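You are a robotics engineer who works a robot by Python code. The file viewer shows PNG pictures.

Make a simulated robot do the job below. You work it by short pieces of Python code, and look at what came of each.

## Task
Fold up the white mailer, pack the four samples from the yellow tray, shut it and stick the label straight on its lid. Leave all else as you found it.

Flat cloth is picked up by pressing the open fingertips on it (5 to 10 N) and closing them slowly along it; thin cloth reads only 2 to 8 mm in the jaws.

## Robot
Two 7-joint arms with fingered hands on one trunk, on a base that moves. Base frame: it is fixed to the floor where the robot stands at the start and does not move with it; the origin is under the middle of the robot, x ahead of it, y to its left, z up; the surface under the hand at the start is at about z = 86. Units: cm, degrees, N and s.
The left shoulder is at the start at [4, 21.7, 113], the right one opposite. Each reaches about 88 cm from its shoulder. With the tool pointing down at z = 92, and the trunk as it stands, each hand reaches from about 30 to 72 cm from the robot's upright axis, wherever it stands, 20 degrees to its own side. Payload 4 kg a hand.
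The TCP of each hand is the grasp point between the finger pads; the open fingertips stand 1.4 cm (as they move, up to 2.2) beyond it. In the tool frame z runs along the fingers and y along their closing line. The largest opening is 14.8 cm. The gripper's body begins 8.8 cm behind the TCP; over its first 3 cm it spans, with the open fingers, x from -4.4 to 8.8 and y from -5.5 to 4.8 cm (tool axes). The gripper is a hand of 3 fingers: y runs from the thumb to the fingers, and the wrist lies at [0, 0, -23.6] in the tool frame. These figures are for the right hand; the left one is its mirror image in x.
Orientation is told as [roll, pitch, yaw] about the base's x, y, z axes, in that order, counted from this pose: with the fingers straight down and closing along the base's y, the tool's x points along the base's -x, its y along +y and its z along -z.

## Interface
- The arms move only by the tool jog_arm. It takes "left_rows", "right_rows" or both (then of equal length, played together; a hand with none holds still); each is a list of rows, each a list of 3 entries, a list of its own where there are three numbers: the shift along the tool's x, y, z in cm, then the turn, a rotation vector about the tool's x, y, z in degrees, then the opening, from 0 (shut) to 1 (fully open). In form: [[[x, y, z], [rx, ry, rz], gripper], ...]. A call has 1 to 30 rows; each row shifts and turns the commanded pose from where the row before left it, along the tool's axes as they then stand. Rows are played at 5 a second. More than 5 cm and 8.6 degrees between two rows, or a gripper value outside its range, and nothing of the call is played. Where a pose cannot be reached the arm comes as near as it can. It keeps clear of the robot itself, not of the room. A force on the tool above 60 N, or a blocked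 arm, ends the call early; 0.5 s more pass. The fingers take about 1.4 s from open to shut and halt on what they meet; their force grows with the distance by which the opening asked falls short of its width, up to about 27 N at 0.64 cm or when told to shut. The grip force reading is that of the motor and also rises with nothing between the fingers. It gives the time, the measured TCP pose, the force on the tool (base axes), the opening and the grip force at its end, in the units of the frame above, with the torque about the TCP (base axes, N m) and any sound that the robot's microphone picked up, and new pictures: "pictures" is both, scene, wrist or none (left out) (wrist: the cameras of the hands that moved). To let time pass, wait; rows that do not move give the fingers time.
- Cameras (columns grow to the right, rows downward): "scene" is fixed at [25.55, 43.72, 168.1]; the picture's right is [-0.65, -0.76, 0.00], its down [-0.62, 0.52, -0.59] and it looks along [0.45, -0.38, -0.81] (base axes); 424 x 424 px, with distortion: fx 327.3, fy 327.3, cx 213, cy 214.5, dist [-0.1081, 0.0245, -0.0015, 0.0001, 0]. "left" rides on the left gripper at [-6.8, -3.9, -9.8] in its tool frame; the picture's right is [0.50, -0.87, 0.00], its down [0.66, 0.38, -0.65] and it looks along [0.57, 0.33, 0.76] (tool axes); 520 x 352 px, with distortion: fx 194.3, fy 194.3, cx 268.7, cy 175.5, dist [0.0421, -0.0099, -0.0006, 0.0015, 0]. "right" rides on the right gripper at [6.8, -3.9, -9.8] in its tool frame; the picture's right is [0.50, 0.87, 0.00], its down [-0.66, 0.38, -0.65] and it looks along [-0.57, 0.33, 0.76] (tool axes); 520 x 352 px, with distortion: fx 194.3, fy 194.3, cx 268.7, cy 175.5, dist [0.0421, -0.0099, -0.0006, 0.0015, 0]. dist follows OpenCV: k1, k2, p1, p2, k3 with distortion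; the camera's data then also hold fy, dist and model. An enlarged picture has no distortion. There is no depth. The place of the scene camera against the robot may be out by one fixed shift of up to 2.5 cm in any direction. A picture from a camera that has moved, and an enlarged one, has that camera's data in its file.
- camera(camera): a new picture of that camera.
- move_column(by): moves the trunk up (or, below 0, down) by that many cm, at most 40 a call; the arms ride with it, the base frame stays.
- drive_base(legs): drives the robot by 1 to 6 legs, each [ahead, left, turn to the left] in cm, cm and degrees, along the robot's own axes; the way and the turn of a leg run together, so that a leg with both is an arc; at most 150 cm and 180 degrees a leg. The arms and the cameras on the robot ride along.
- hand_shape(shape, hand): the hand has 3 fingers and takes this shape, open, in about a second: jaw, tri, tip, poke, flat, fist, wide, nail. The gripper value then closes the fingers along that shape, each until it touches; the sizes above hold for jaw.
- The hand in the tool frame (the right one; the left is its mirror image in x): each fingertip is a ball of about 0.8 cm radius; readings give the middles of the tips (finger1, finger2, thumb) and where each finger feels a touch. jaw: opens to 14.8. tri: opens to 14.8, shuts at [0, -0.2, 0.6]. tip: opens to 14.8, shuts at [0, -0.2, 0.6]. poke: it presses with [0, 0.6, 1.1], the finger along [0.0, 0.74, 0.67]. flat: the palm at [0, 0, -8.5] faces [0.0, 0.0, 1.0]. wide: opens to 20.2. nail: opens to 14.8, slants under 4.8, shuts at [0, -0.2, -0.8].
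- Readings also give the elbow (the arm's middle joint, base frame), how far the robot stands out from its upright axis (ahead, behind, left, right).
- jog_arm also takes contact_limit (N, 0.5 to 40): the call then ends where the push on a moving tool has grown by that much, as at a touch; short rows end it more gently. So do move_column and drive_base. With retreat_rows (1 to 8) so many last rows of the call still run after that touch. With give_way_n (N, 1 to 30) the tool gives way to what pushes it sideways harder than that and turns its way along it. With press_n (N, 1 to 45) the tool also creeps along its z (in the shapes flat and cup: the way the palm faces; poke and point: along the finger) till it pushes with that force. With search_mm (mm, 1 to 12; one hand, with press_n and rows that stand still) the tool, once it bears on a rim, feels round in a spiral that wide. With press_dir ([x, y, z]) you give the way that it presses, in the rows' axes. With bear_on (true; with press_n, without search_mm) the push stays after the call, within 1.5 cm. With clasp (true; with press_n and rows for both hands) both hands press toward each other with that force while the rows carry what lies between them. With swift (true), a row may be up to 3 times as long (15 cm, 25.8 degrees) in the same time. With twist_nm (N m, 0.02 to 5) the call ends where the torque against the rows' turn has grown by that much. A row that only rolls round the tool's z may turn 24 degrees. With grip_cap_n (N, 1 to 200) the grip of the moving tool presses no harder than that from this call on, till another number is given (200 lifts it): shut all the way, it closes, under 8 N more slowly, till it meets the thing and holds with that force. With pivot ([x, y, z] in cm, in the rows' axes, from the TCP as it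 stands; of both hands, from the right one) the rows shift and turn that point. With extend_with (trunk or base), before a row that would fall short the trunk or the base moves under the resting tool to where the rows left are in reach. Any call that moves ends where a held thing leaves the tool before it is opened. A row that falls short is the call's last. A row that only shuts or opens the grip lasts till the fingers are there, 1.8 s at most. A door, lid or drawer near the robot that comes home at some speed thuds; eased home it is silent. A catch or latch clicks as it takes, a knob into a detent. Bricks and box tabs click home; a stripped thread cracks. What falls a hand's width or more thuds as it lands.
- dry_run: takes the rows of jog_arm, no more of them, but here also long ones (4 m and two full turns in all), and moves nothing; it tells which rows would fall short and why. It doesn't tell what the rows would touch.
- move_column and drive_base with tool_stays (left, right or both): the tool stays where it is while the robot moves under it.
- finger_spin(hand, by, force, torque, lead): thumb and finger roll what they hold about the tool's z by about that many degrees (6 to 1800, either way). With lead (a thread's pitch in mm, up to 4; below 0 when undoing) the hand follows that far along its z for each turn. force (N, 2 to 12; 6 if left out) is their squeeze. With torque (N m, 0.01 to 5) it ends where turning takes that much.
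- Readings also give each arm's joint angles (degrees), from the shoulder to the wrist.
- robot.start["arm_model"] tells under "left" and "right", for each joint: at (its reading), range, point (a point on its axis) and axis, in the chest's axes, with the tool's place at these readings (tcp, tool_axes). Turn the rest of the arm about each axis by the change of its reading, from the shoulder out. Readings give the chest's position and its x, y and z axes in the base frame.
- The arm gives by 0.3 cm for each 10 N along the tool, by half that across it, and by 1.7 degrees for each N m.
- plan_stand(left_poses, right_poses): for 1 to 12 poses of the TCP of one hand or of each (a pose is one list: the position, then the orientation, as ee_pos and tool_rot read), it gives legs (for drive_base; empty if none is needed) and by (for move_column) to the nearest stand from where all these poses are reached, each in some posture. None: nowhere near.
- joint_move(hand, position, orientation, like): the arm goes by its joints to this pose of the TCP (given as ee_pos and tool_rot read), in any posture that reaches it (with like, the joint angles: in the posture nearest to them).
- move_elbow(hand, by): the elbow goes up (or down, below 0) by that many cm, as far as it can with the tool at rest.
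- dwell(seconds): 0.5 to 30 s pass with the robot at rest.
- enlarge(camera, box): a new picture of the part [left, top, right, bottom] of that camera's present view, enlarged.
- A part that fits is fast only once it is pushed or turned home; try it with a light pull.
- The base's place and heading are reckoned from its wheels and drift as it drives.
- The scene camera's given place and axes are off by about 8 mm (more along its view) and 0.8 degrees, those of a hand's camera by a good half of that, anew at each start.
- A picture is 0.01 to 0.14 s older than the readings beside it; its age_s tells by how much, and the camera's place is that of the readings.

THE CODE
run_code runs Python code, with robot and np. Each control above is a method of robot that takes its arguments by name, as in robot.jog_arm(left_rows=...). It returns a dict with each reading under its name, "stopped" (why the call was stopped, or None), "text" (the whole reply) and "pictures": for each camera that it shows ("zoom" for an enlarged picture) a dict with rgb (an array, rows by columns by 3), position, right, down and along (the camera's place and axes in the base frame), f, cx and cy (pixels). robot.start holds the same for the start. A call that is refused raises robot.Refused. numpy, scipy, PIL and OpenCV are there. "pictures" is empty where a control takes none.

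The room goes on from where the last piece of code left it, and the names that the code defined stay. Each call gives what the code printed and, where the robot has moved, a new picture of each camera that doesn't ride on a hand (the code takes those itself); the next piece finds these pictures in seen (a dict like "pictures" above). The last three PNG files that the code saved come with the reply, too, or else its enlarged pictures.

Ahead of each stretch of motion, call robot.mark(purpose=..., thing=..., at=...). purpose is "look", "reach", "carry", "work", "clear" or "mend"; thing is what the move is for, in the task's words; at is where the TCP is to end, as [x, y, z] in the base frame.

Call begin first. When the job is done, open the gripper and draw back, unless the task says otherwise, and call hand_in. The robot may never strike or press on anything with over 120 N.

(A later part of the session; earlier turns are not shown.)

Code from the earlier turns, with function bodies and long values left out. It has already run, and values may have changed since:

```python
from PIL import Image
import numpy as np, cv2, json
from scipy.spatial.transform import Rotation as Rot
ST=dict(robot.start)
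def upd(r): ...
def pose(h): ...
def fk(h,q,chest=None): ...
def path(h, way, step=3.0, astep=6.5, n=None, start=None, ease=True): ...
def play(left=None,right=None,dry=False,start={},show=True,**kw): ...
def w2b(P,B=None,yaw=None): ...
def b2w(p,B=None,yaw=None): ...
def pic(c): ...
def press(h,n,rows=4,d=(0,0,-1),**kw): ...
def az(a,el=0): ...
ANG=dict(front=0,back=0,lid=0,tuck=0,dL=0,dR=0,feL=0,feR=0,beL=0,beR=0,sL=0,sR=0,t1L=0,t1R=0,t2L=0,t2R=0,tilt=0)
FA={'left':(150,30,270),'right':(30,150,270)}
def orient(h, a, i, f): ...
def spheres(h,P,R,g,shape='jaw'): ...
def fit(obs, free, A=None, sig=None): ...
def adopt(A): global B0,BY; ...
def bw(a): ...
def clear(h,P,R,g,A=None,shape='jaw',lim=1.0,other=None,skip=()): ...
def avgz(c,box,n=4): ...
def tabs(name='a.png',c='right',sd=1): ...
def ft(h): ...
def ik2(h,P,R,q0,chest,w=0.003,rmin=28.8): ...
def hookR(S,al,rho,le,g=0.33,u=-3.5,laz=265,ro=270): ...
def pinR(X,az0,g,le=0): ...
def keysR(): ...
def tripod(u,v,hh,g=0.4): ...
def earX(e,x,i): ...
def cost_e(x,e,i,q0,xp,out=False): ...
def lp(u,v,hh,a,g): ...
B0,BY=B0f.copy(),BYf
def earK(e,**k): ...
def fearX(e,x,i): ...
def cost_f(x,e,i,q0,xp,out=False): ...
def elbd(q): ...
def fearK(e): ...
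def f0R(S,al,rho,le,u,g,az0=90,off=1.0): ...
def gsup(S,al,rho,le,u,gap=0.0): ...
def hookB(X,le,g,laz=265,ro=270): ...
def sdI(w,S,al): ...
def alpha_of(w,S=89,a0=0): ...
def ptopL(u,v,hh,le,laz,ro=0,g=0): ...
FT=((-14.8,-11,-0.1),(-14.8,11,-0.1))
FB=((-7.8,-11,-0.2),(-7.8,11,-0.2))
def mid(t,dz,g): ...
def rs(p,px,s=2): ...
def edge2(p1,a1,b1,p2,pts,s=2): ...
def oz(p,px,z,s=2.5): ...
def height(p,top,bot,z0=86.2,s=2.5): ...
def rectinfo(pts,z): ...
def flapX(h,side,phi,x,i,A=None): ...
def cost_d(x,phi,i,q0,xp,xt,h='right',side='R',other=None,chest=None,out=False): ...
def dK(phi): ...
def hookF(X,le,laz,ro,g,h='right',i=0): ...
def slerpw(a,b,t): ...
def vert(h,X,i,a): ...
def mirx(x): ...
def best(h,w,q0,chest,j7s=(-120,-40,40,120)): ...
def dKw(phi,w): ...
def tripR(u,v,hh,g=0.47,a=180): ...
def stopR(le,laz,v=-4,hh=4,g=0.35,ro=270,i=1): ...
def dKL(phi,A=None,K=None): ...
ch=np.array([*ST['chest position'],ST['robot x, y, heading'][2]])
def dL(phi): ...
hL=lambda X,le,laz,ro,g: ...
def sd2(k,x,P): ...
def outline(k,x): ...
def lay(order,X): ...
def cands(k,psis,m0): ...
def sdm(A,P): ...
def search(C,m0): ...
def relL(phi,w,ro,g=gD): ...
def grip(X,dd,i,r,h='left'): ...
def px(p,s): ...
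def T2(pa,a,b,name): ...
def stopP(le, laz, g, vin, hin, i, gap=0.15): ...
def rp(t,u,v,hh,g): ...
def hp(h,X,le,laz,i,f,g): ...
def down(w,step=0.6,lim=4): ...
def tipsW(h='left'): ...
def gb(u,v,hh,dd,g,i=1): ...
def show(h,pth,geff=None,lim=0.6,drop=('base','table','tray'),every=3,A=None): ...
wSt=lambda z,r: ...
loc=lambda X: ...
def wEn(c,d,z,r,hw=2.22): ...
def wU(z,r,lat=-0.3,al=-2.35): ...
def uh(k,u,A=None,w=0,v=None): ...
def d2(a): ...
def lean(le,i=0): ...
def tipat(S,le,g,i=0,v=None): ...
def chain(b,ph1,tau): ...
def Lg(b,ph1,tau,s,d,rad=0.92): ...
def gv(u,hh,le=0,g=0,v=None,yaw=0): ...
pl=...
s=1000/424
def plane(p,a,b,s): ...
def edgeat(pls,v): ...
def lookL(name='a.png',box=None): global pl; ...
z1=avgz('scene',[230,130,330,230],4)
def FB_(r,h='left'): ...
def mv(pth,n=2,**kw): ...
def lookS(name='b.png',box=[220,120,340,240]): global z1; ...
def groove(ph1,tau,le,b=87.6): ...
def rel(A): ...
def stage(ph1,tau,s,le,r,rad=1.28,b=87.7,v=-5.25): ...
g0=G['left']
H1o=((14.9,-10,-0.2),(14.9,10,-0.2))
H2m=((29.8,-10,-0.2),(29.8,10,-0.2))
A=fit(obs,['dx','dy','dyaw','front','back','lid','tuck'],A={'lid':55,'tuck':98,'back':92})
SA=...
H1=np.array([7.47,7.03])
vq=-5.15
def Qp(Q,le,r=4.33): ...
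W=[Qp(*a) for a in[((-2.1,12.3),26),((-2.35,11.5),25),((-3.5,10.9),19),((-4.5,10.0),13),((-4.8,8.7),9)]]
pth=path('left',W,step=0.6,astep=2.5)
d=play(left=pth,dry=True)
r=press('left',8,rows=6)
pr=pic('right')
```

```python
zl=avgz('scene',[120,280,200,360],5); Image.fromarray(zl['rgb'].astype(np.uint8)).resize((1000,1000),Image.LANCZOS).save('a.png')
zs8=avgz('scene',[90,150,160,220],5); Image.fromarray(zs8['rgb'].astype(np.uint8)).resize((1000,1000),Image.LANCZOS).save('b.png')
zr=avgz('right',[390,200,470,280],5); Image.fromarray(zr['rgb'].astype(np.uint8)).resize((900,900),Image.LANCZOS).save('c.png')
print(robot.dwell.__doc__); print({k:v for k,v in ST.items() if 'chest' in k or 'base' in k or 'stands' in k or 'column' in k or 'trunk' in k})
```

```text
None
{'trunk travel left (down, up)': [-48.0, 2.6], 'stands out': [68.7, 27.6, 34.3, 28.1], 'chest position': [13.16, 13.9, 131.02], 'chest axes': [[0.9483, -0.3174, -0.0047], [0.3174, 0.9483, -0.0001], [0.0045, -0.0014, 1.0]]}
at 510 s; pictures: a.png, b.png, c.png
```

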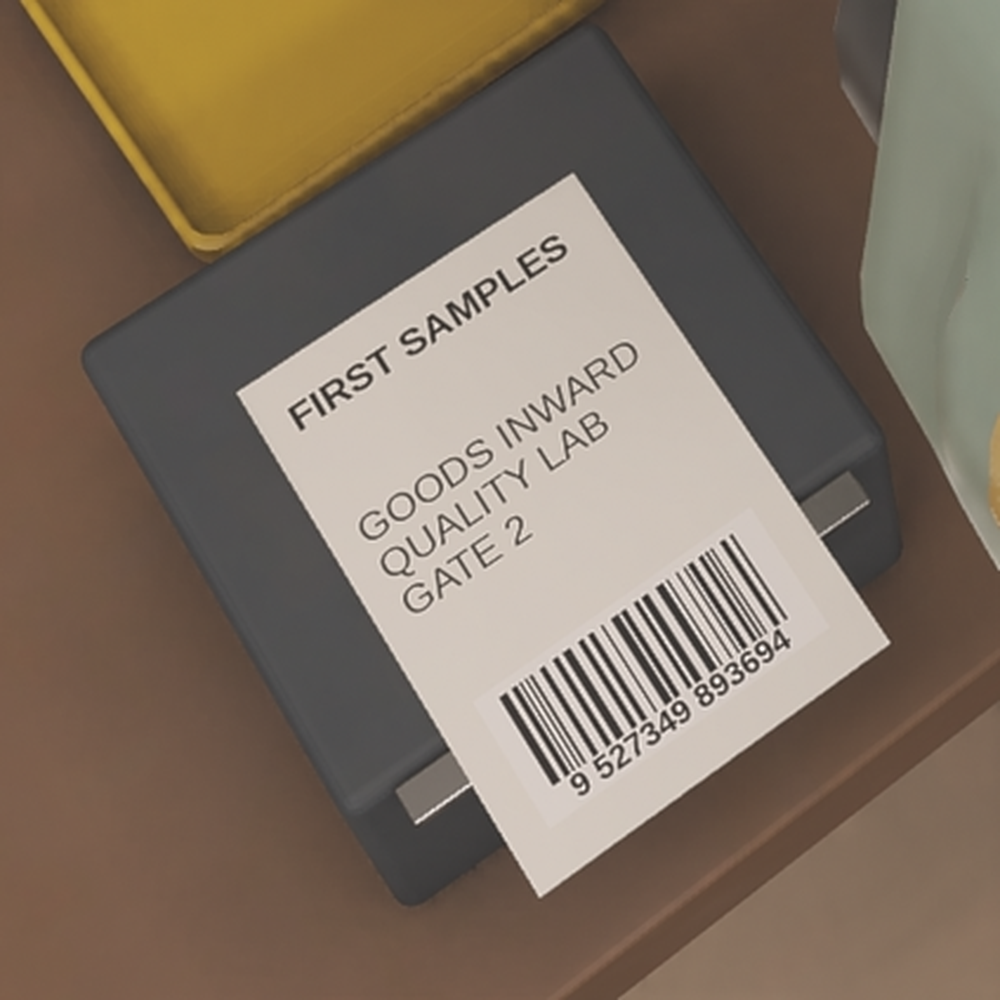

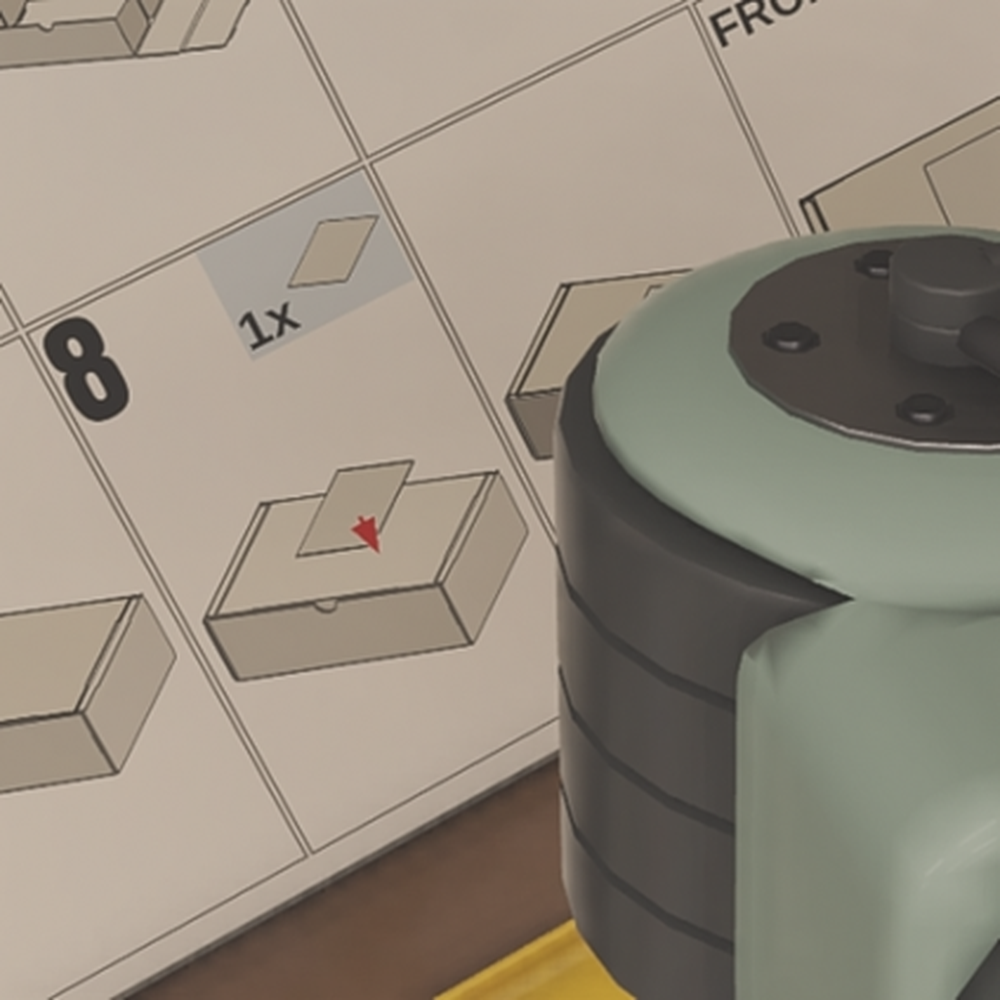

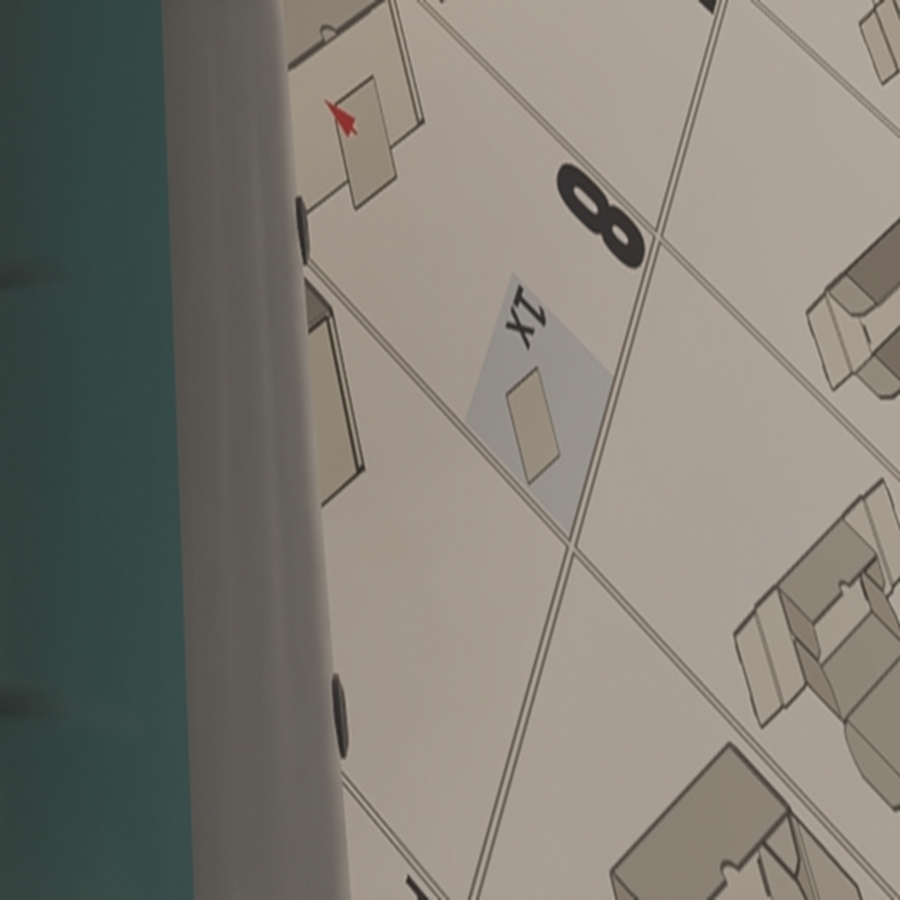

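```python
LC=np.array([oz(zl,q,93.6,s) for q in[(574,173),(236,392),(541,897),(889,644)]]); print(LC.round(2))
print([round(np.linalg.norm(LC[i]-LC[(i+1)%4]),2) for i in range(4)],[round(np.degrees(np.arctan2(*(a-b)[1::-1])),1) for a,b in((LC[0],LC[3]),(LC[1],LC[2]))])
for zz_ in(93.0,92.5): print([oz(zl,q,zz_,s).round(2) for q in[(396,792),(416,824),(849,472),(869,502)]])
print([oz(zl,q,93.5,s).round(2) for q in[(345,808),(885,440)]],[oz(zl,q,85.95,s).round(2) for q in[(405,905),(902,555)]])
obs=[(z1,s,'front',FT,(405,668)),(z1,s,'front',FT,(810,568)),(z1,s,'base',FB,(465,730)),(z1,s,'base',FB,(640,688)),(z1,s,'front',(-14.8,-11.7,-0.1),(817,566)),(z1,s,'front',(-14.8,0,-0.1),(503,642)),
(z1,s,'lid',H2m,(320,668)),(z1,s,'lid',H2m,(690,576)),(z1,s,'lid',H1o,(90,349)),(z1,s,'lid',H1o,(220,318)),(z1,s,'lid',(14.9,10.7,-0.2),(88,350)),
(pl,2,'front',FT,(636,0)),(pl,2,'front',FT,(405,398)),(pl,2,'lid',H2m,(678,0)),(pl,2,'lid',H2m,(433,390)),(pl,2,'lid',H1o,(1040,222)),(pl,2,'lid',H1o,(680,455))]
A=fit(obs,['dx','dy','dyaw','front','back','lid'],A={'lid':90,'tuck':85,'back':92}); adopt(A); print(ANG)
print(uh('lid',14.9,w=-0.23),uh('lid',29.8,w=-0.23),b2w([-8.4,-12,0]),FA)
```

```text
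[[55.23 32.56 93.6 ]
 [55.79 40.11 93.6 ]
 [44.45 40.88 93.6 ]
 [43.93 33.4  93.6 ]]
[np.float64(7.56), np.float64(11.37), np.float64(7.49), np.float64(11.33)] [np.float64(-4.3), np.float64(-3.9)]
[array([47.81, 41.84, 93.  ]), array([47.11, 41.88, 93.  ]), array([47.12, 31.93, 93.  ]), array([46.42, 31.98, 93.  ])]
[array([47.97, 41.83, 92.5 ]), array([47.26, 41.87, 92.5 ]), array([47.28, 31.85, 92.5 ]), array([46.57, 31.91, 92.5 ])]
[array([48.02, 42.72, 93.5 ]), array([47.02, 31.1 , 93.5 ])] [array([48.12, 42.75, 85.95]), array([47.18, 31.05, 85.95])]
{'dx': (-0.6, 0.1), 'dy': (0.19, 0.1), 'dyaw': (-1.91, 0.2), 'front': (86.89, 0.7), 'back': (93.19, 0.8), 'lid': (87.94, 1.4)} max err 0.22
B0 [56.63  4.71 86.18] yaw -24.9
{'front': 86.89, 'back': 93.19, 'lid': 87.94, 'tuck': 85, 'dL': 93, 'dR': 95, 'feL': 88, 'feR': 90, 'beL': 88, 'beR': 90, 'sL': 89, 'sR': 90, 't1L': 85, 't1R': 88, 't2L': 95, 't2R': 92, 'tilt': 0}
[7.32 7.25] [-7.42  6.95] [43.96 -2.64 86.18] {'left': (150, 30, 270), 'right': (30, 150, 270)}
at 510 s; pictures: none, as the robot has not moved
```

```python
LA=-4.1; LE=np.r_[(LC[2]+LC[3])[:2]/2,93.6]
def pinch(X,azm,p,g,i=2):
    f=az(azm)*np.cos(np.radians(p))+np.array([0,0,-np.sin(np.radians(p))]); R=orient('left',-f,i,[0,0,1.]); return np.array(X)-0.6*f,R,g
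def rp(u,v,hh,le,laz,i,fa,g=0.2):
    R=orient('right',bw(az(laz,90-le)),i,bw(az(fa))); return b2w([u,v,hh])-R@[0,0,0.6],R,g
def Lset(i): 
    G0=LE+az(LA)*1.1
    return [pinch(G0-az(LA)*6+[0,0,1],LA,8,0.2,i),pinch(G0,LA,5,0,i),pinch(G0+[-1,0,5],LA,5,0,i),pinch(b2w([-4.6,-2,13]),BY,12,0,i),pinch(b2w([-4.6,-2,9.5]),BY,20,0,i),pinch(b2w([-9,-2,11]),BY,20,0,i)]
qL=np.array(ST['left_joint angles'],float); qR=np.array(ST['right_joint angles'],float)
import time; t0=time.time()
for chx in([-6,20,131,-18.6],[-6,20,120,-18.6],[-10,21.5,125,-18.6],[-1,18.5,125,-18.6]):
    print(chx)
    for i in(2,0):
        Ls=Lset(i); q,e=best('left',Ls[0],np.array([30,20,-20,100,0,-30,0.]),chx,j7s=(-90,90)); out=[]
        for w in Ls:
            q,e=ik2('left',w[0],w[1],q,chx); out.append(round(e,1))
            if w is Ls[1] or w is Ls[4]: out.append(q.round(0).astype(int).tolist()); 
        print('  L',i,out,[round(float(np.hypot(*(w[0]-w[1][:,2]*23.6-np.array(chx[:3]))[:2])),1) for w in Ls])
    q=qR; out=[]
    for w in[rp(4,-2,8.3,0,0,1,0),rp(-3,-2,8.3,0,0,1,0)]:
        q,e=ik2('right',w[0],w[1],q,chx); out+=[round(e,1),q.round(0).astype(int).tolist()]
    print('  R',out)
print(time.time()-t0)
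```

```text
[-6, 20, 131, -18.6]
  L 2 [0.0, 0.0, [-18, 34, -25, 117, -51, -57, -73], 0.0, 0.0, 0.0, [20, 11, -45, 102, -8, -67, -111], 0.0] [28.8, 33.1, 32.3, 36.5, 37.4, 33.2]
  L 0 [0.0, 0.0, [2, 51, -59, 117, -37, -88, -168], 0.0, 0.0, 0.0, [60, 22, -103, 102, 11, -92, -170], 0.0] [28.8, 33.1, 32.3, 36.5, 37.4, 33.2]
  R [3.4, [73, -21, 3, 11, 145, 91, 119], 0.0, [67, -21, -16, 23, 150, 112, 115]]
[-6, 20, 120, -18.6]
  L 2 [2.0, 0.0, [-15, 40, -22, 138, -27, -71, -89], 1.8, 0.0, 0.0, [26, 7, -39, 116, 8, -87, -118], 0.0] [28.8, 33.1, 32.3, 36.5, 37.4, 33.2]
  L 0 [2.0, 0.0, [17, 61, -70, 138, -16, -106, -170], 1.8, 0.0, 0.0, [73, 24, -101, 116, 30, -103, -170], 0.0] [28.8, 33.1, 32.3, 36.5, 37.4, 33.2]
  R [2.7, [83, -21, -4, 11, 148, 106, 114], 0.0, [72, -19, -22, 36, 144, 139, 103]]
[-10, 21.5, 125, -18.6]
  L 2 [0.0, 0.0, [-14, 27, -14, 124, -33, -51, -100], 0.0, 0.0, 0.0, [23, 1, -31, 102, 0, -68, -131], 0.0] [31.0, 35.7, 34.8, 40.7, 41.6, 37.4]
  L 0 [0.0, 0.0, [20, 56, -70, 124, -20, -97, -169], 0.0, 0.0, 0.0, [72, 21, -106, 102, 21, -89, -170], 0.0] [31.0, 35.7, 34.8, 40.7, 41.6, 37.4]
  R [5.3, [78, -20, 6, 11, 144, 91, 118], 1.5, [79, -21, -15, 11, 158, 104, 117]]
[-1, 18.5, 125, -18.6]
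  L 2 [0.0, 0.0, [-27, 38, -22, 134, -45, -64, -78], 0.7, 0.0, 0.0, [16, 9, -42, 119, -2, -82, -117], 0.0] [26.4, 30.1, 29.4, 31.4, 32.2, 28.1]
  L 0 [0.0, 0.0, [-1, 58, -62, 134, -32, -101, -169], 0.7, 0.0, 0.0, [60, 24, -99, 119, 22, -110, -170], 0.0] [26.4, 30.1, 29.4, 31.4, 32.2, 28.1]
  R [0.0, [75, -21, -12, 18, 148, 115, 112], 0.0, [61, -10, -41, 61, 152, 150, 109]]
7.140606164932251
at 510 s; pictures: none, as the robot has not moved
```

```python
def rpy(R):
    R0=np.diag([-1.,1,-1]); return Rot.from_matrix(R@R0.T).as_euler('xyz',degrees=True)
print(rpy(pose('left')[1]).round(1),ST['left_tool_rot'])
for chx in([-3,14,131,0],[-3,16,131,-6],[-4,14,131,4],[-1,13,131,0]):
    print(chx)
    Ls=Lset(2); q,e=best('left',Ls[0],np.array([0,30,-20,110,-40,-50,-70.]),chx,j7s=(-90,)); out=[]
    for w in Ls:
        q,e=ik2('left',w[0],w[1],q,chx); out.append(round(e,1))
        if w is Ls[1] or w is Ls[4]: out.append(q.round(0).astype(int).tolist()); 
    print('  L',out,[round(float(np.hypot(*(w[0]-w[1][:,2]*23.6-np.array(chx[:3]))[:2])),1) for w in Ls])
    for fa in(0,-60):
        q=qR; out=[]
        for w in[rp(4,-2,8.3,0,0,1,fa),rp(-3,-2,8.3,0,0,1,fa)]:
            q,e=ik2('right',w[0],w[1],q,chx); out+=[round(e,1),q.round(0).astype(int).tolist()]
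        print('  R',fa,out)
f=lambda w:[*w[0].round(2).tolist(),*rpy(w[1]).round(1).tolist()]
try:
    r=robot.plan_stand(left_poses=[f(w) for w in Lset(2)],right_poses=[f(rp(4,-2,8.3,0,0,1,0)),f(rp(-3,-2,8.3,0,0,1,0))]); print(r['text'])
except Exception as e: print(e)
print(qL,qR)
```

```text
[ -4.8   8.1 127.2] [-4.8, 8.1, 127.2]
[-3, 14, 131, 0]
  L [0.0, 0.0, [-9, 32, -29, 113, -52, -37, -85], 0.0, 0.0, 0.0, [23, 7, -56, 101, -4, -60, -118], 0.0] [31.2, 34.7, 34.0, 33.2, 34.0, 30.1]
  R 0 [0.0, [56, -13, 11, 50, 113, 134, 96], 0.0, [45, -21, 11, 73, 88, 156, 74]]
  R -60 [0.0, [57, -16, 18, 50, 108, 132, 154], 0.0, [45, -21, 11, 74, 88, 156, 134]]
[-3, 16, 131, -6]
  L [0.0, 0.0, [-15, 32, -26, 116, -53, -42, -82], 0.0, 0.0, 0.0, [20, 7, -51, 103, -7, -62, -118], 0.0] [29.6, 33.3, 32.5, 33.2, 34.0, 30.0]
  R 0 [0.0, [62, -17, 13, 37, 119, 122, 102], 0.0, [47, -21, 5, 67, 98, 150, 81]]
  R -60 [0.0, [62, -18, 18, 37, 114, 121, 161], 0.0, [47, -21, 5, 67, 98, 150, 141]]
[-4, 14, 131, 4]
  L [0.0, 0.0, [-3, 31, -33, 110, -49, -34, -89], 0.0, 0.0, 0.0, [27, 4, -59, 96, -3, -57, -119], 0.0] [31.8, 35.4, 34.7, 34.2, 35.0, 31.1]
  R 0 [0.0, [56, -10, 13, 53, 112, 136, 94], 0.0, [46, -21, 19, 75, 84, 153, 71]]
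  R -60 [0.0, [56, -12, 19, 53, 106, 134, 152], 0.0, [46, -21, 19, 75, 84, 153, 131]]
[-1, 13, 131, 0]
  L [0.0, 0.0, [-13, 34, -27, 115, -54, -36, -82], 0.0, 0.0, 0.0, [20, 9, -56, 105, -5, -62, -119], 0.0] [30.9, 34.1, 33.4, 31.2, 32.0, 28.2]
  R 0 [0.0, [52, -15, 9, 59, 108, 142, 90], 0.6, [41, -21, 7, 79, 84, 162, 70]]
  R -60 [0.0, [53, -18, 15, 59, 102, 139, 148], 0.6, [41, -21, 7, 79, 84, 162, 130]]
legs: [[0.0, 0.0, 15.0]]
by: 0.0
[  78.6   13.8 -104.3  118.6 -148.3  100.2  134.1] [ 52.9 -11.1  26.1  37.  138.8 140.   61.6]
at 510 s; pictures: scene
```

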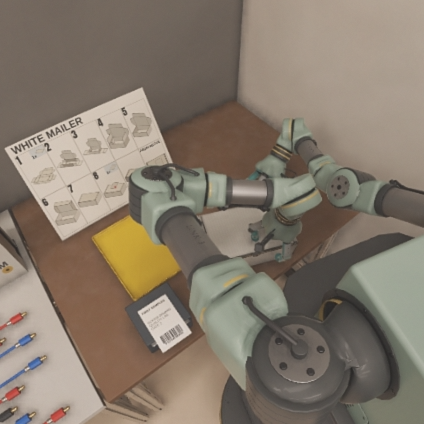

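```python
for chx in([-3,14,131,0],[-3,14,120,0],[-8,14,125,0],[3,14,131,0],[12.5,14,131,-3.6]):
    print(chx)
    for i in(2,0):
      for seed in([40,40,-90,110,-150,60,90],[-9,32,-29,113,128,37,95]):
        Ls=Lset(i); q,e=best('left',Ls[0],np.array(seed,float),chx,j7s=(-60,90)); out=[]
        for w in Ls:
            q,e=ik2('left',w[0],w[1],q,chx); out.append(round(e,1))
            if w is Ls[1] or w is Ls[4]: out.append(q.round(0).astype(int).tolist()); 
        print('  L',i,out)
```

```text
[-3, 14, 131, 0]
  L 2 [0.7, 1.0, [-16, 11, -1, 112, -162, 11, -13], 1.4, 5.4, 5.7, [15, 5, -34, 95, -162, 34, -17], 6.1]
  L 2 [0.0, 0.0, [-16, 12, -5, 113, 162, 14, 21], 0.0, 0.0, 0.0, [22, 6, -54, 101, 144, 59, 27], 0.0]
  L 0 [0.7, 1.0, [-16, 11, -1, 112, -162, 11, -133], 1.4, 5.4, 5.7, [15, 5, -34, 95, -162, 34, -137], 6.1]
  L 0 [0.0, 0.0, [-12, 26, -21, 113, 117, 28, -51], 0.0, 0.0, 0.0, [22, 6, -54, 101, 144, 59, -93], 0.0]
[-3, 14, 120, 0]
  L 2 [1.9, 2.0, [-13, 10, 6, 130, -162, 36, -22], 2.6, 6.6, 7.1, [19, 3, -28, 108, -162, 52, -24], 7.6]
  L 2 [0.6, 0.0, [-12, 17, -6, 133, 162, 41, 11], 0.0, 0.0, 0.0, [26, 1, -47, 114, 146, 81, 6], 0.0]
  L 0 [1.9, 2.1, [-13, 10, 5, 130, -162, 35, -142], 2.6, 6.7, 7.1, [19, 3, -28, 108, -162, 52, -144], 7.6]
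  L 0 [0.6, 0.0, [-6, 36, -24, 133, 135, 51, -75], 0.0, 0.0, 0.0, [29, 3, -51, 114, 146, 82, -109], 0.0]
[-8, 14, 125, 0]
  L 2 [1.7, 1.6, [-7, 11, 1, 115, -162, 25, -19], 2.1, 5.1, 5.5, [22, 0, -28, 94, -162, 43, -23], 6.1]
  L 2 [0.0, 0.0, [-6, 16, -8, 117, 162, 30, 17], 0.0, 0.0, 0.0, [27, 1, -44, 100, 153, 63, 12], 0.0]
  L 0 [1.7, 1.6, [-7, 11, 1, 115, -162, 25, -139], 2.1, 5.1, 5.5, [22, 0, -28, 94, -162, 43, -143], 6.1]
  L 0 [0.0, 0.0, [0, 33, -27, 117, 131, 42, -64], 0.0, 0.0, 0.0, [33, 6, -54, 100, 152, 66, -96], 0.0]
[3, 14, 131, 0]
  L 2 [0.0, 0.5, [-26, 8, 0, 119, -162, 8, -14], 0.8, 6.4, 6.7, [8, 9, -36, 105, -162, 34, -17], 6.9]
  L 2 [0.0, 0.0, [-26, 10, -3, 119, 162, 10, 21], 0.0, 0.0, 0.0, [17, 9, -60, 110, 136, 67, 29], 0.0]
  L 0 [0.0, 0.5, [-26, 8, 0, 119, -162, 8, -134], 0.8, 6.4, 6.7, [8, 9, -36, 105, -162, 34, -137], 6.9]
  L 0 [0.0, 0.0, [-23, 25, -17, 119, 108, 26, -45], 0.0, 0.0, 0.0, [17, 9, -60, 110, 135, 67, -91], 0.0]
[12.5, 14, 131, -3.6]
  L 2 [0.0, 0.0, [-42, 29, -18, 125, -85, -35, -64], 0.0, 0.0, 0.0, [9, 13, -68, 123, -17, -79, -105], 0.0]
  L 2 [0.0, 0.0, [-36, 39, -31, 125, 77, 53, 92], 0.0, 0.0, 0.0, [9, 13, -68, 123, 118, 79, 29], 0.0]
  L 0 [14.3, 15.7, [101, 115, -145, 142, -162, 13, -82], 13.4, 0.0, 0.0, [47, 13, -110, 123, 9, -117, -170], 0.0]
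  L 0 [0.0, 0.0, [-36, 39, -30, 125, 77, 52, -28], 0.0, 0.0, 0.0, [9, 13, -68, 123, 118, 79, -90], 0.0]
at 510 s; pictures: none, as the robot has not moved
```

```python
ch2=[-3,14,131,0]
wPl=pinch(b2w([-4.6,-2,9.6]),BY,18,0,2)
oL=spheres('left',*wPl)
print('left place',clear('left',*wPl,lim=1.2))
for fa in(0,60,120):
    q=np.array([56,-13,11,50,113,134,96-fa])
    for u in(3.6,0,-3.4):
        w=rp(u,-2,8.3,0,0,1,fa,0.17); q,e=ik2('right',w[0],w[1],q,ch2)
        print(fa,u,q.round(0),round(e,2),{k:v for k,v in clear('right',*w,lim=2,other=oL).items() if 'hand' in k} if u>3 else '')
Pr,Rr=pose('right'); print(w2b(Pr).round(1))
wW=rp(8,-12,18,8,300,1,100,0.17)
Wr=[(Pr+bw([1.5,-1.5,3.5]),Rr,0.3),rp(12,-10,12,32,300,1,25,0.25),wW]
pR=path('right',Wr,step=2.2)
P,R=pose('left')
Wl=[(P+[0,0,3],R,g0),(P+bw([0,1.5,13]),lean(4),0.25)]
pL=path('left',Wl,n=len(pR))
show('right',pR,lim=1.5,every=4); print(clear('right',*pR[-1],lim=3,other=spheres('left',*pL[-1])))
d=play(left=pL,right=pR,dry=True)
q,e=ik2('right',wW[0],wW[1],np.array([56,-13,11,50,113,134,0]),ch2); print(q.round(0),e)
```

```text
left place {'f0-front': 0.8, 'f1-front': 0.8, 'f0-lid': 0.8, 'f1-lid': 0.8, 'f0-tuck': 1.1, 'f1-tuck': 1.1}
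0 3.6 [ 56. -14.  10.  52. 113. 135.  95.] 0.0 {'cam-hand': 1.0}
0 0 [ 49. -15.   5.  65. 103. 150.  85.] 0.0 
0 -3.4 [ 44. -20.   9.  75.  87. 159.  72.] 0.0 
60 3.6 [ 56. -14.  10.  52. 113. 135.  35.] 0.0 {'f0-hand': 0.5}
60 0 [ 49. -15.   5.  65. 103. 150.  25.] 0.0 
60 -3.4 [ 44. -20.   9.  75.  87. 159.  12.] 0.0 
120 3.6 [ 56. -14.  10.  52. 113. 135. -25.] 0.0 {}
120 0 [ 49. -15.   5.  65. 103. 150. -35.] 0.0 
120 -3.4 [ 44. -20.   9.  75.  87. 159. -48.] 0.0 
[10.9 -6.2  3.8]
0 [11.4 -6.6  4.8] [ 55. -10.  28.  32. 139. 137.  63.] 0.0 {'f0-back': 1.4, 'tip0-back': 1.3, 'f2-back': 1.3, 'tip2-back': 1.2}
4 [12.6 -8.7  9.3] [ 54.  -7.  13.  45. 138. 155.  53.] 0.0 {}
8 [ 11.7 -10.5  13.6] [ 52.   3. -16.  65. 157. 162.  49.] 0.0 {}
10 [ 11.  -10.8  15.2] [ 54.   6. -24.  69. 162. 162.  43.] 0.4 {}
11 [ 10.6 -11.   15.9] [ 54.   6. -26.  71. 162. 162.  38.] 0.98 {}
12 [ 10.2 -11.2  16.5] [ 55.   7. -28.  74. 162. 162.  34.] 1.47 {}
13 [  9.9 -11.3  17.1] [ 55.   8. -30.  77. 162. 162.  30.] 1.84 {}
14 [  9.6 -11.4  17.5] [ 55.   9. -32.  80. 162. 162.  27.] 2.1 {}
15 [  9.3 -11.6  17.9] [ 55.  10. -34.  83. 162. 162.  23.] 2.26 {}
16 [  9.  -11.7  18.1] [ 55.  10. -35.  85. 162. 162.  20.] 2.35 {}
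17 [  8.8 -11.8  18.3] [ 55.  11. -36.  88. 162. 162.  18.] 2.38 {}
18 [  8.6 -11.9  18.5] [ 55.  12. -37.  89. 162. 162.  15.] 2.36 {}
19 [  8.4 -11.9  18.5] [ 55.  12. -38.  91. 162. 162.  13.] 2.3 {}
20 [  8.2 -12.   18.6] [ 55.  13. -39.  92. 162. 162.  11.] 2.23 {}
21 [  8.  -12.1  18.6] [ 55.  13. -40.  94. 162. 162.   8.] 2.12 {}
{}
right hand would fall short: row 12, 13, 14, 15, 16, 18 (row 12: joint 5, 6 at its end (1 is at the shoulder); short by 0.4 cm and 3.0 degrees; another posture of the arm reaches the last pose; with extend_with the robot looks for a place from which the rows are in reach)
left fingertips at the last pose, as now bent (base frame): [[45.7, 5.5, 106.4], [49.9, -0.5, 106.9], [53.1, 6.1, 106.9]]
right fingertips at the last pose, as now bent (base frame): [[56.1, -10.4, 104.1], [59.7, -6.8, 104.6], [61.1, -11.8, 103.9]]
[ 69. -13.  44.  59.  73. 154. -47.] 0.006739651521787392
at 510 s; pictures: scene
```

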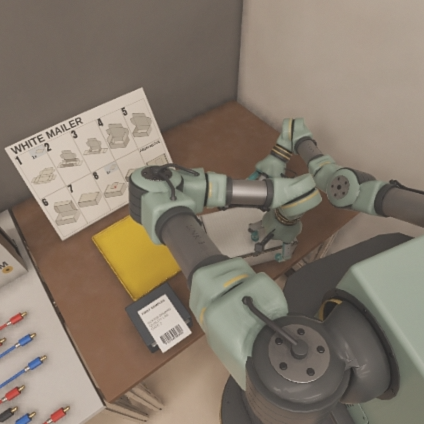

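```python
for (u,v,hh,le,laz,fa) in[(12,-9,12,25,290,30),(12,-9,12,20,300,40),(11,-9,12,28,280,40),(12,-8,11.5,15,300,60),(10,-9,12,30,290,40)]:
    w=rp(u,v,hh,le,laz,1,fa,0.17); q=qR.copy(); out=[]
    for t in(0,.33,.66,1):
        c_=np.array(ch)*(1-t)+np.array(ch2)*t; q,e=ik2('right',w[0],w[1],q,c_); out.append((q.round(0).astype(int).tolist(),round(e,1)))
    print((u,v,hh,le,laz,fa),out[0],out[1][1],out[2][1],out[3],clear('right',*w,lim=2))
wW=rp(12,-9,12,20,300,1,45,0.17)
pR=path('right',[(Pr+bw([1.3,-1.0,3.0]),Rr,0.3),wW],step=2.0)
pL=path('left',Wl,n=len(pR))
show('right',pR,lim=1.2,every=4)
d=play(left=pL,right=pR,dry=True)
```

```text
(12, -9, 12, 25, 290, 30) ([48, -1, -11, 73, 145, 161, 52], 0.0) 0.0 0.0 ([71, 7, 17, 22, 152, 117, 65], 0.0) {}
(12, -9, 12, 20, 300, 40) ([51, 0, -18, 69, 147, 161, 45], 0.0) 0.0 0.0 ([76, 7, 16, 11, 149, 111, 60], 0.5) {}
(11, -9, 12, 28, 280, 40) ([43, -1, -9, 81, 149, 159, 47], 0.0) 0.0 0.0 ([59, 6, 16, 46, 151, 130, 52], 0.0) {}
(12, -8, 11.5, 15, 300, 60) ([52, -1, -24, 70, 149, 157, 32], 0.0) 0.0 0.0 ([76, 5, 9, 11, 153, 108, 44], 0.4) {}
(10, -9, 12, 30, 290, 40) ([44, 1, -11, 78, 152, 161, 47], 0.0) 0.0 0.0 ([62, 7, 14, 38, 154, 131, 52], 0.0) {}
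0 [11.4 -6.5  4.8] [ 55. -10.  27.  33. 139. 138.  63.] 0.0 {'tip2-back': 1.2}
4 [12.5 -7.9  9.1] [ 55.  -9.  11.  45. 137. 154.  50.] 0.0 {}
8 [12.4 -9.  12.2] [ 52.  -2. -13.  63. 144. 162.  41.] 0.0 {}
10 [12.1 -9.2 12.6] [ 51.  -0. -18.  69. 146. 162.  40.] 0.0 {}
every row is in reach
left fingertips at the last pose, as now bent (base frame): [[45.7, 5.6, 106.4], [49.9, -0.5, 106.9], [53.1, 6.2, 106.9]]
right fingertips at the last pose, as now bent (base frame): [[61.6, -6.8, 98.9], [66.7, -7.7, 98.4], [63.3, -11.4, 97.2]]
at 510 s; pictures: scene
```

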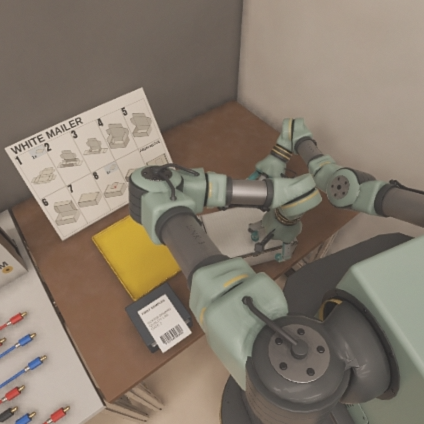

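```python
wW=rp(11,-9,12,28,282,1,40,0.17)
pR=path('right',[(Pr+bw([1.2,-1.0,3.0]),Rr,0.3),wW],step=2.0)
pL=path('left',Wl,n=len(pR))
show('right',pR,lim=1.2,every=20)
d=play(left=pL,right=pR,dry=True)
if 'every row is in reach' in d['text']:
    robot.mark(purpose='clear',thing='shut mailer',at=pL[-1][0].tolist())
    r=play(left=pL,right=pR)
    lookL();lookS(box=[190,170,320,300])
    pr=pic('right');Image.fromarray(pr['rgb']).resize((1040,704),Image.LANCZOS).save('c.png')
```

```text
0 [11.4 -6.5  4.8] [ 55. -10.  27.  33. 139. 138.  63.] 0.0 {'f2-back': 1.2, 'tip2-back': 1.2}
9 [11.1 -9.3 12.5] [ 43.  -2.  -8.  80. 144. 162.  43.] 0.0 {}
every row is in reach
left fingertips at the last pose, as now bent (base frame): [[45.7, 5.6, 106.4], [49.9, -0.5, 106.9], [53.1, 6.2, 106.9]]
right fingertips at the last pose, as now bent (base frame): [[60.9, -6.1, 99.0], [65.9, -7.7, 98.8], [62.1, -10.7, 96.8]]
t 513.5 stopped: None
  left [49.39, 3.63, 107.38] [-2.0, 3.5, 125.0] F [0.0, 0.6, -0.4] gap 3.67 grip 0.1 q [91.5, 17.3, -91.7, 121.0, -127.9, 107.6, 122.8] elbow [59.55, 29.48, 131.86]
  right [62.83, -8.57, 98.67] [28.1, 2.5, -17.2] F [0.1, 0.8, 0.3] gap 2.58 grip 0.0 q [43.2, -1.9, -7.1, 81.4, 141.2, 165.2, 39.9] elbow [35.65, -14.89, 106.44]
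  > left joints allow a turn about the tool's z of: [310.0, -80.0]
  > right joints allow a turn about the tool's z of: [130.0, -230.0]
  > stops so far: 3
at 514 s; pictures: scene, a.png, b.png, c.png
```

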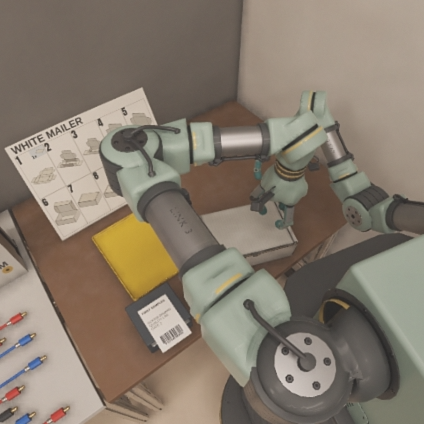

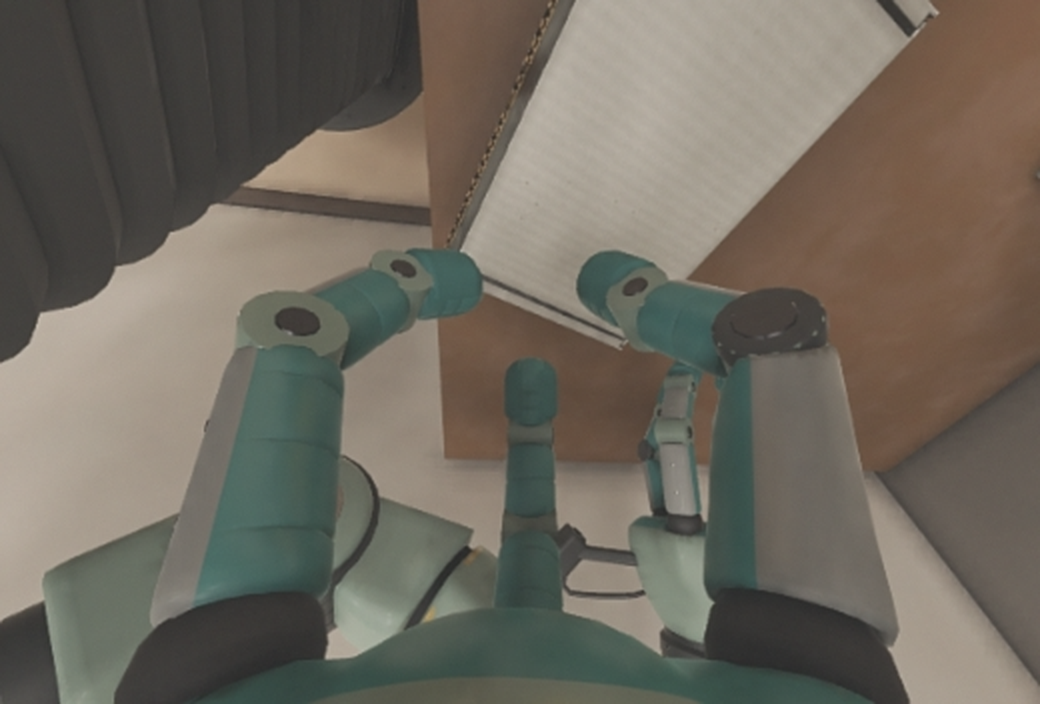

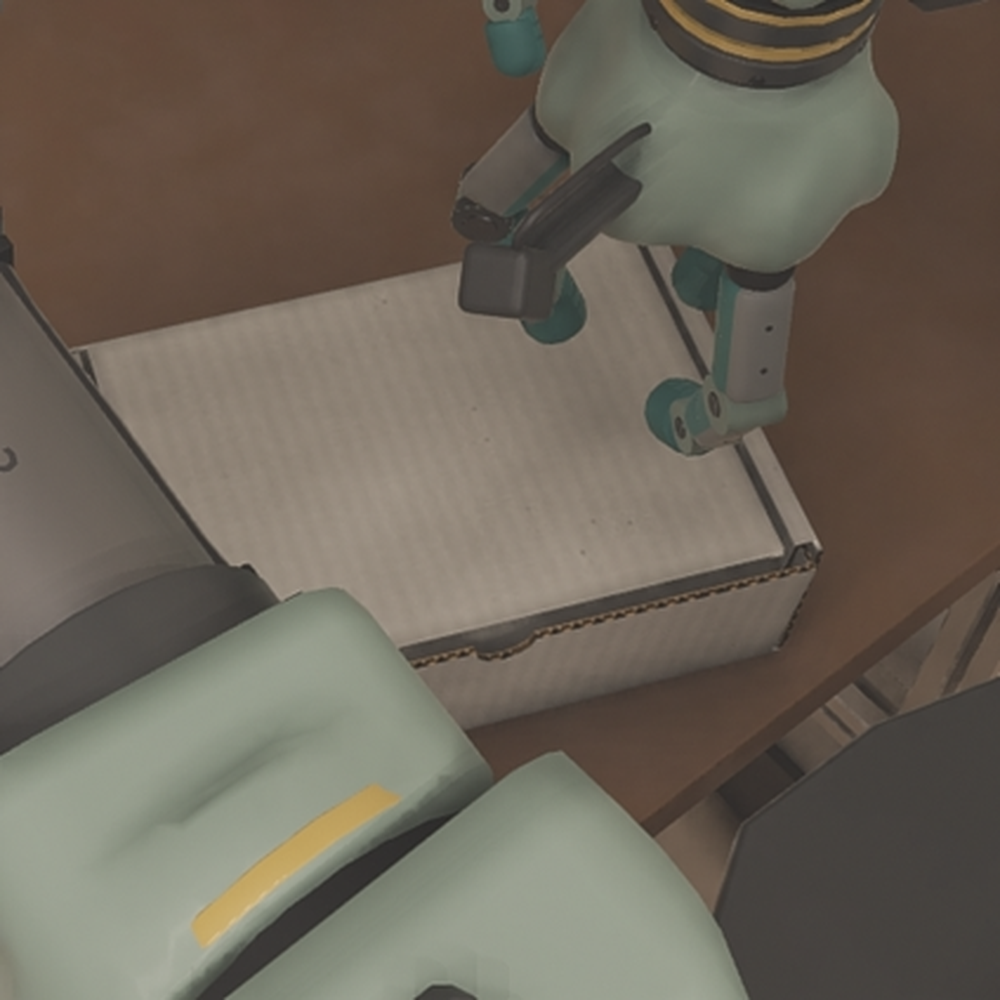

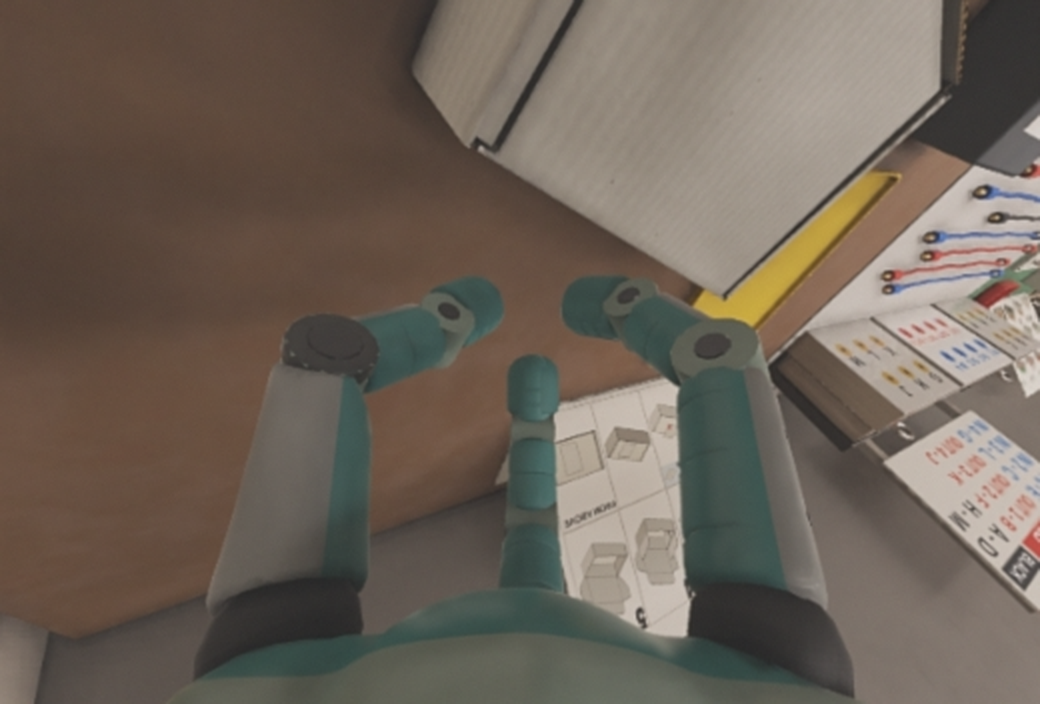

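```python
robot.mark(purpose='reach',thing='label',at=(LE+az(LA)*0.5).tolist())
r=upd(robot.drive_base(legs=[[-16,-2,18.6]],tool_stays='right')); print(r['text'][:1500])
lookS(box=[110,170,320,380])
```

```text
t: 517.8
left_ee_pos: [34.85, 16.49, 107.2]
left_tool_rot: [-1.9, 3.4, 143.6]
left_ft_force: [0.5, -0.5, 1.0]
left_torque: [-0.03, 0.01, -0.03]
left_finger_gap: 3.67
left_grasp_force: 0.0
left_shape: jaw
left_fingertips: [[-2.19, 1.34, 0.55], [2.28, 1.35, 0.59], [0.03, -2.61, 0.51]]
left_joint angles: [91.5, 17.3, -91.7, 121.1, -127.9, 107.6, 122.9]
left_elbow: [36.2, 44.45, 132.05]
right_ee_pos: [63.15, -8.37, 98.67]
right_tool_rot: [27.8, 2.0, -16.8]
right_ft_force: [0.7, -0.4, -0.2]
right_torque: [0.02, -0.01, 0.0]
right_finger_gap: 2.58
right_grasp_force: 0.1
right_shape: jaw
right_fingertips: [[1.73, 1.02, 0.58], [-1.74, 1.01, 0.6], [0.09, -2.1, 0.53]]
right_joint angles: [61.0, 4.1, 23.3, 45.5, 140.7, 133.6, 45.7]
right_elbow: [33.6, -10.76, 115.99]
trunk travel left (down, up): [-48.1, 2.5]
robot x, y, heading: [-3.34, 14.62, 0.3]
stands out: [72.3, 27.6, 35.5, 39.8]
chest position: [-2.79, 14.6, 131.02]
chest axes: [[1.0, 0.0046, -0.0049], [-0.0046, 1.0, 0.0006], [0.0049, -0.0005, 1.0]]
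stops so far: 3
at 518 s; pictures: scene, b.png
```

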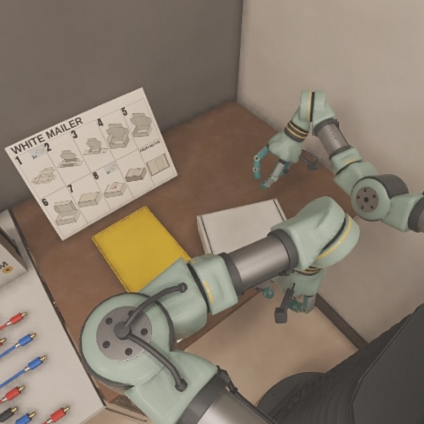

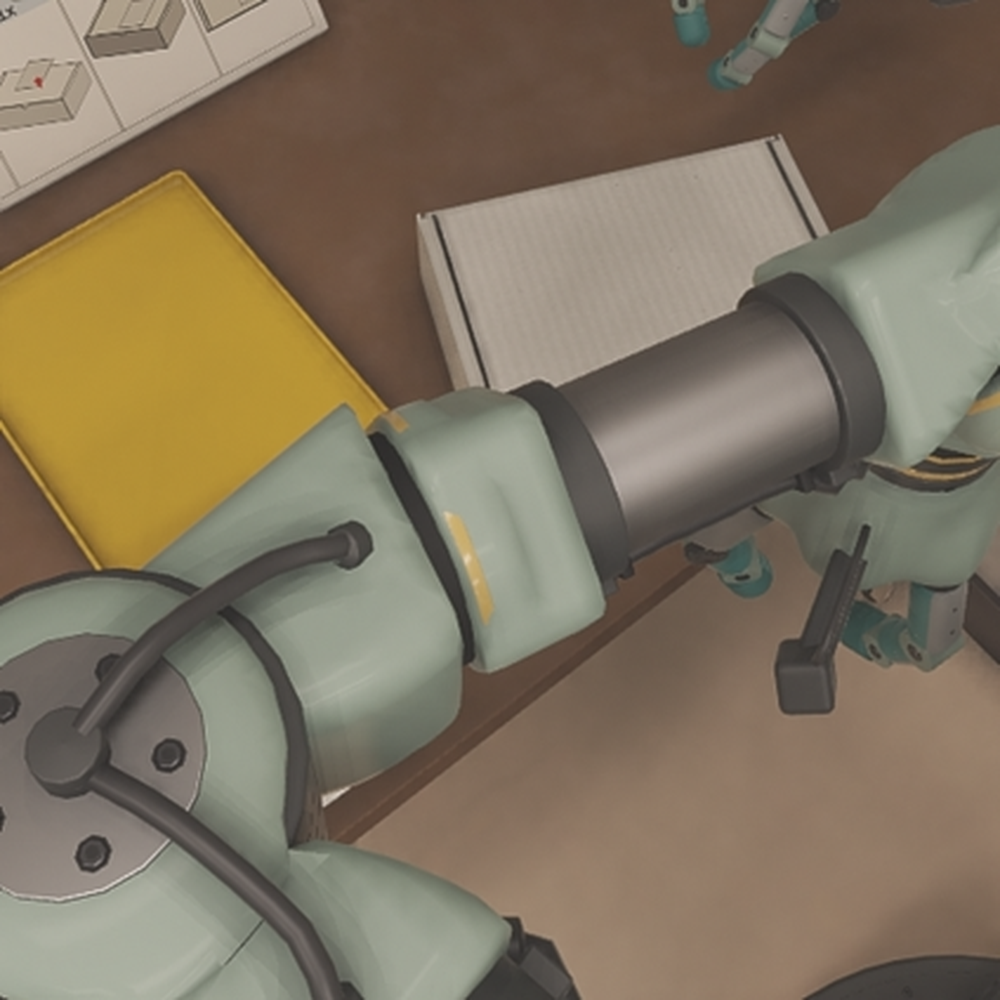

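```python
ch=[-2.79,14.6,131.02,-0.26]
qL=np.array(ST['left_joint angles'],float)
print(fk('left',qL,ch)[0].round(2),pose('left')[0])
for i,j7 in((2,-85),(0,155)):
    wP=pinch(LE-az(LA)*5.5+[0,0,2.2],LA,12,0.25,i)
    q,e=ik2('left',wP[0],wP[1],np.array([-9,32,-29,113,-52,-37,j7.__float__()]),ch); print(i,q.round(0),round(e,2))
    if i==2: qP=q.copy(); wP2=wP
    for t in np.linspace(0,1,9):
        p,R_,pts=fk('left',qL*(1-t)+q*t,ch); c=clear('left',p,R_,0.25,lim=4)
        print('  ',round(t,2),p.round(1),'dir',R_[:,2].round(2),'wrist',(p-R_[:,2]*23.6).round(0),'elbow',pts[3].round(0),c)
```

```text
[ 34.54  16.12 107.78] [ 34.85  16.49 107.2 ]
2 [-17.  40. -31. 130. -35. -51. -93.] 0.0
   0.0 [ 34.5  16.1 107.8] dir [ 0.08 -0.01 -1.  ] wrist [ 33.  16. 131.] elbow [ 37.  44. 132.] {}
   0.12 [ 28.1   9.5 105.9] dir [-0.21 -0.37 -0.91] wrist [ 33.  18. 127.] elbow [ 35.  46. 124.] {}
   0.25 [ 23.6   4.2 108.5] dir [-0.39 -0.68 -0.62] wrist [ 33.  20. 123.] elbow [ 33.  48. 117.] {}
   0.38 [ 23.3   1.7 113.2] dir [-0.37 -0.9  -0.23] wrist [ 32.  23. 119.] elbow [ 28.  49. 110.] {}
   0.5 [ 27.3   2.6 117. ] dir [-0.13 -0.98  0.12] wrist [ 30.  26. 114.] elbow [ 22.  51. 105.] {}
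   0.62 [ 33.7   7.4 117.1] dir [ 0.25 -0.92  0.31] wrist [ 28.  29. 110.] elbow [ 16.  53. 102.] {}
   0.75 [ 39.3  15.5 112.6] dir [ 0.64 -0.71  0.29] wrist [ 24.  32. 106.] elbow [  8.  55. 101.] {}
   0.88 [ 41.3  26.  104.7] dir [ 0.91 -0.41  0.08] wrist [ 20.  36. 103.] elbow [  1.  57. 101.] {}
   1.0 [38.1 37.6 95.9] dir [ 0.98 -0.07 -0.21] wrist [ 15.  39. 101.] elbow [ -5.  58. 103.] {}
0 [-17.  40. -31. 130. -35. -51. 147.] 0.0
   0.0 [ 34.5  16.1 107.8] dir [ 0.08 -0.01 -1.  ] wrist [ 33.  16. 131.] elbow [ 37.  44. 132.] {}
   0.12 [ 28.1   9.5 105.9] dir [-0.21 -0.37 -0.91] wrist [ 33.  18. 127.] elbow [ 35.  46. 124.] {}
   0.25 [ 23.6   4.2 108.5] dir [-0.39 -0.68 -0.62] wrist [ 33.  20. 123.] elbow [ 33.  48. 117.] {}
   0.38 [ 23.3   1.7 113.2] dir [-0.37 -0.9  -0.23] wrist [ 32.  23. 119.] elbow [ 28.  49. 110.] {}
   0.5 [ 27.3   2.6 117. ] dir [-0.13 -0.98  0.12] wrist [ 30.  26. 114.] elbow [ 22.  51. 105.] {}
   0.62 [ 33.7   7.4 117.1] dir [ 0.25 -0.92  0.31] wrist [ 28.  29. 110.] elbow [ 16.  53. 102.] {}
   0.75 [ 39.3  15.5 112.6] dir [ 0.64 -0.71  0.29] wrist [ 24.  32. 106.] elbow [  8.  55. 101.] {}
   0.88 [ 41.3  26.  104.7] dir [ 0.91 -0.41  0.08] wrist [ 20.  36. 103.] elbow [  1.  57. 101.] {}
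   1.0 [38.1 37.6 95.9] dir [ 0.98 -0.07 -0.21] wrist [ 15.  39. 101.] elbow [ -5.  58. 103.] {}
at 518 s; pictures: none, as the robot has not moved
```

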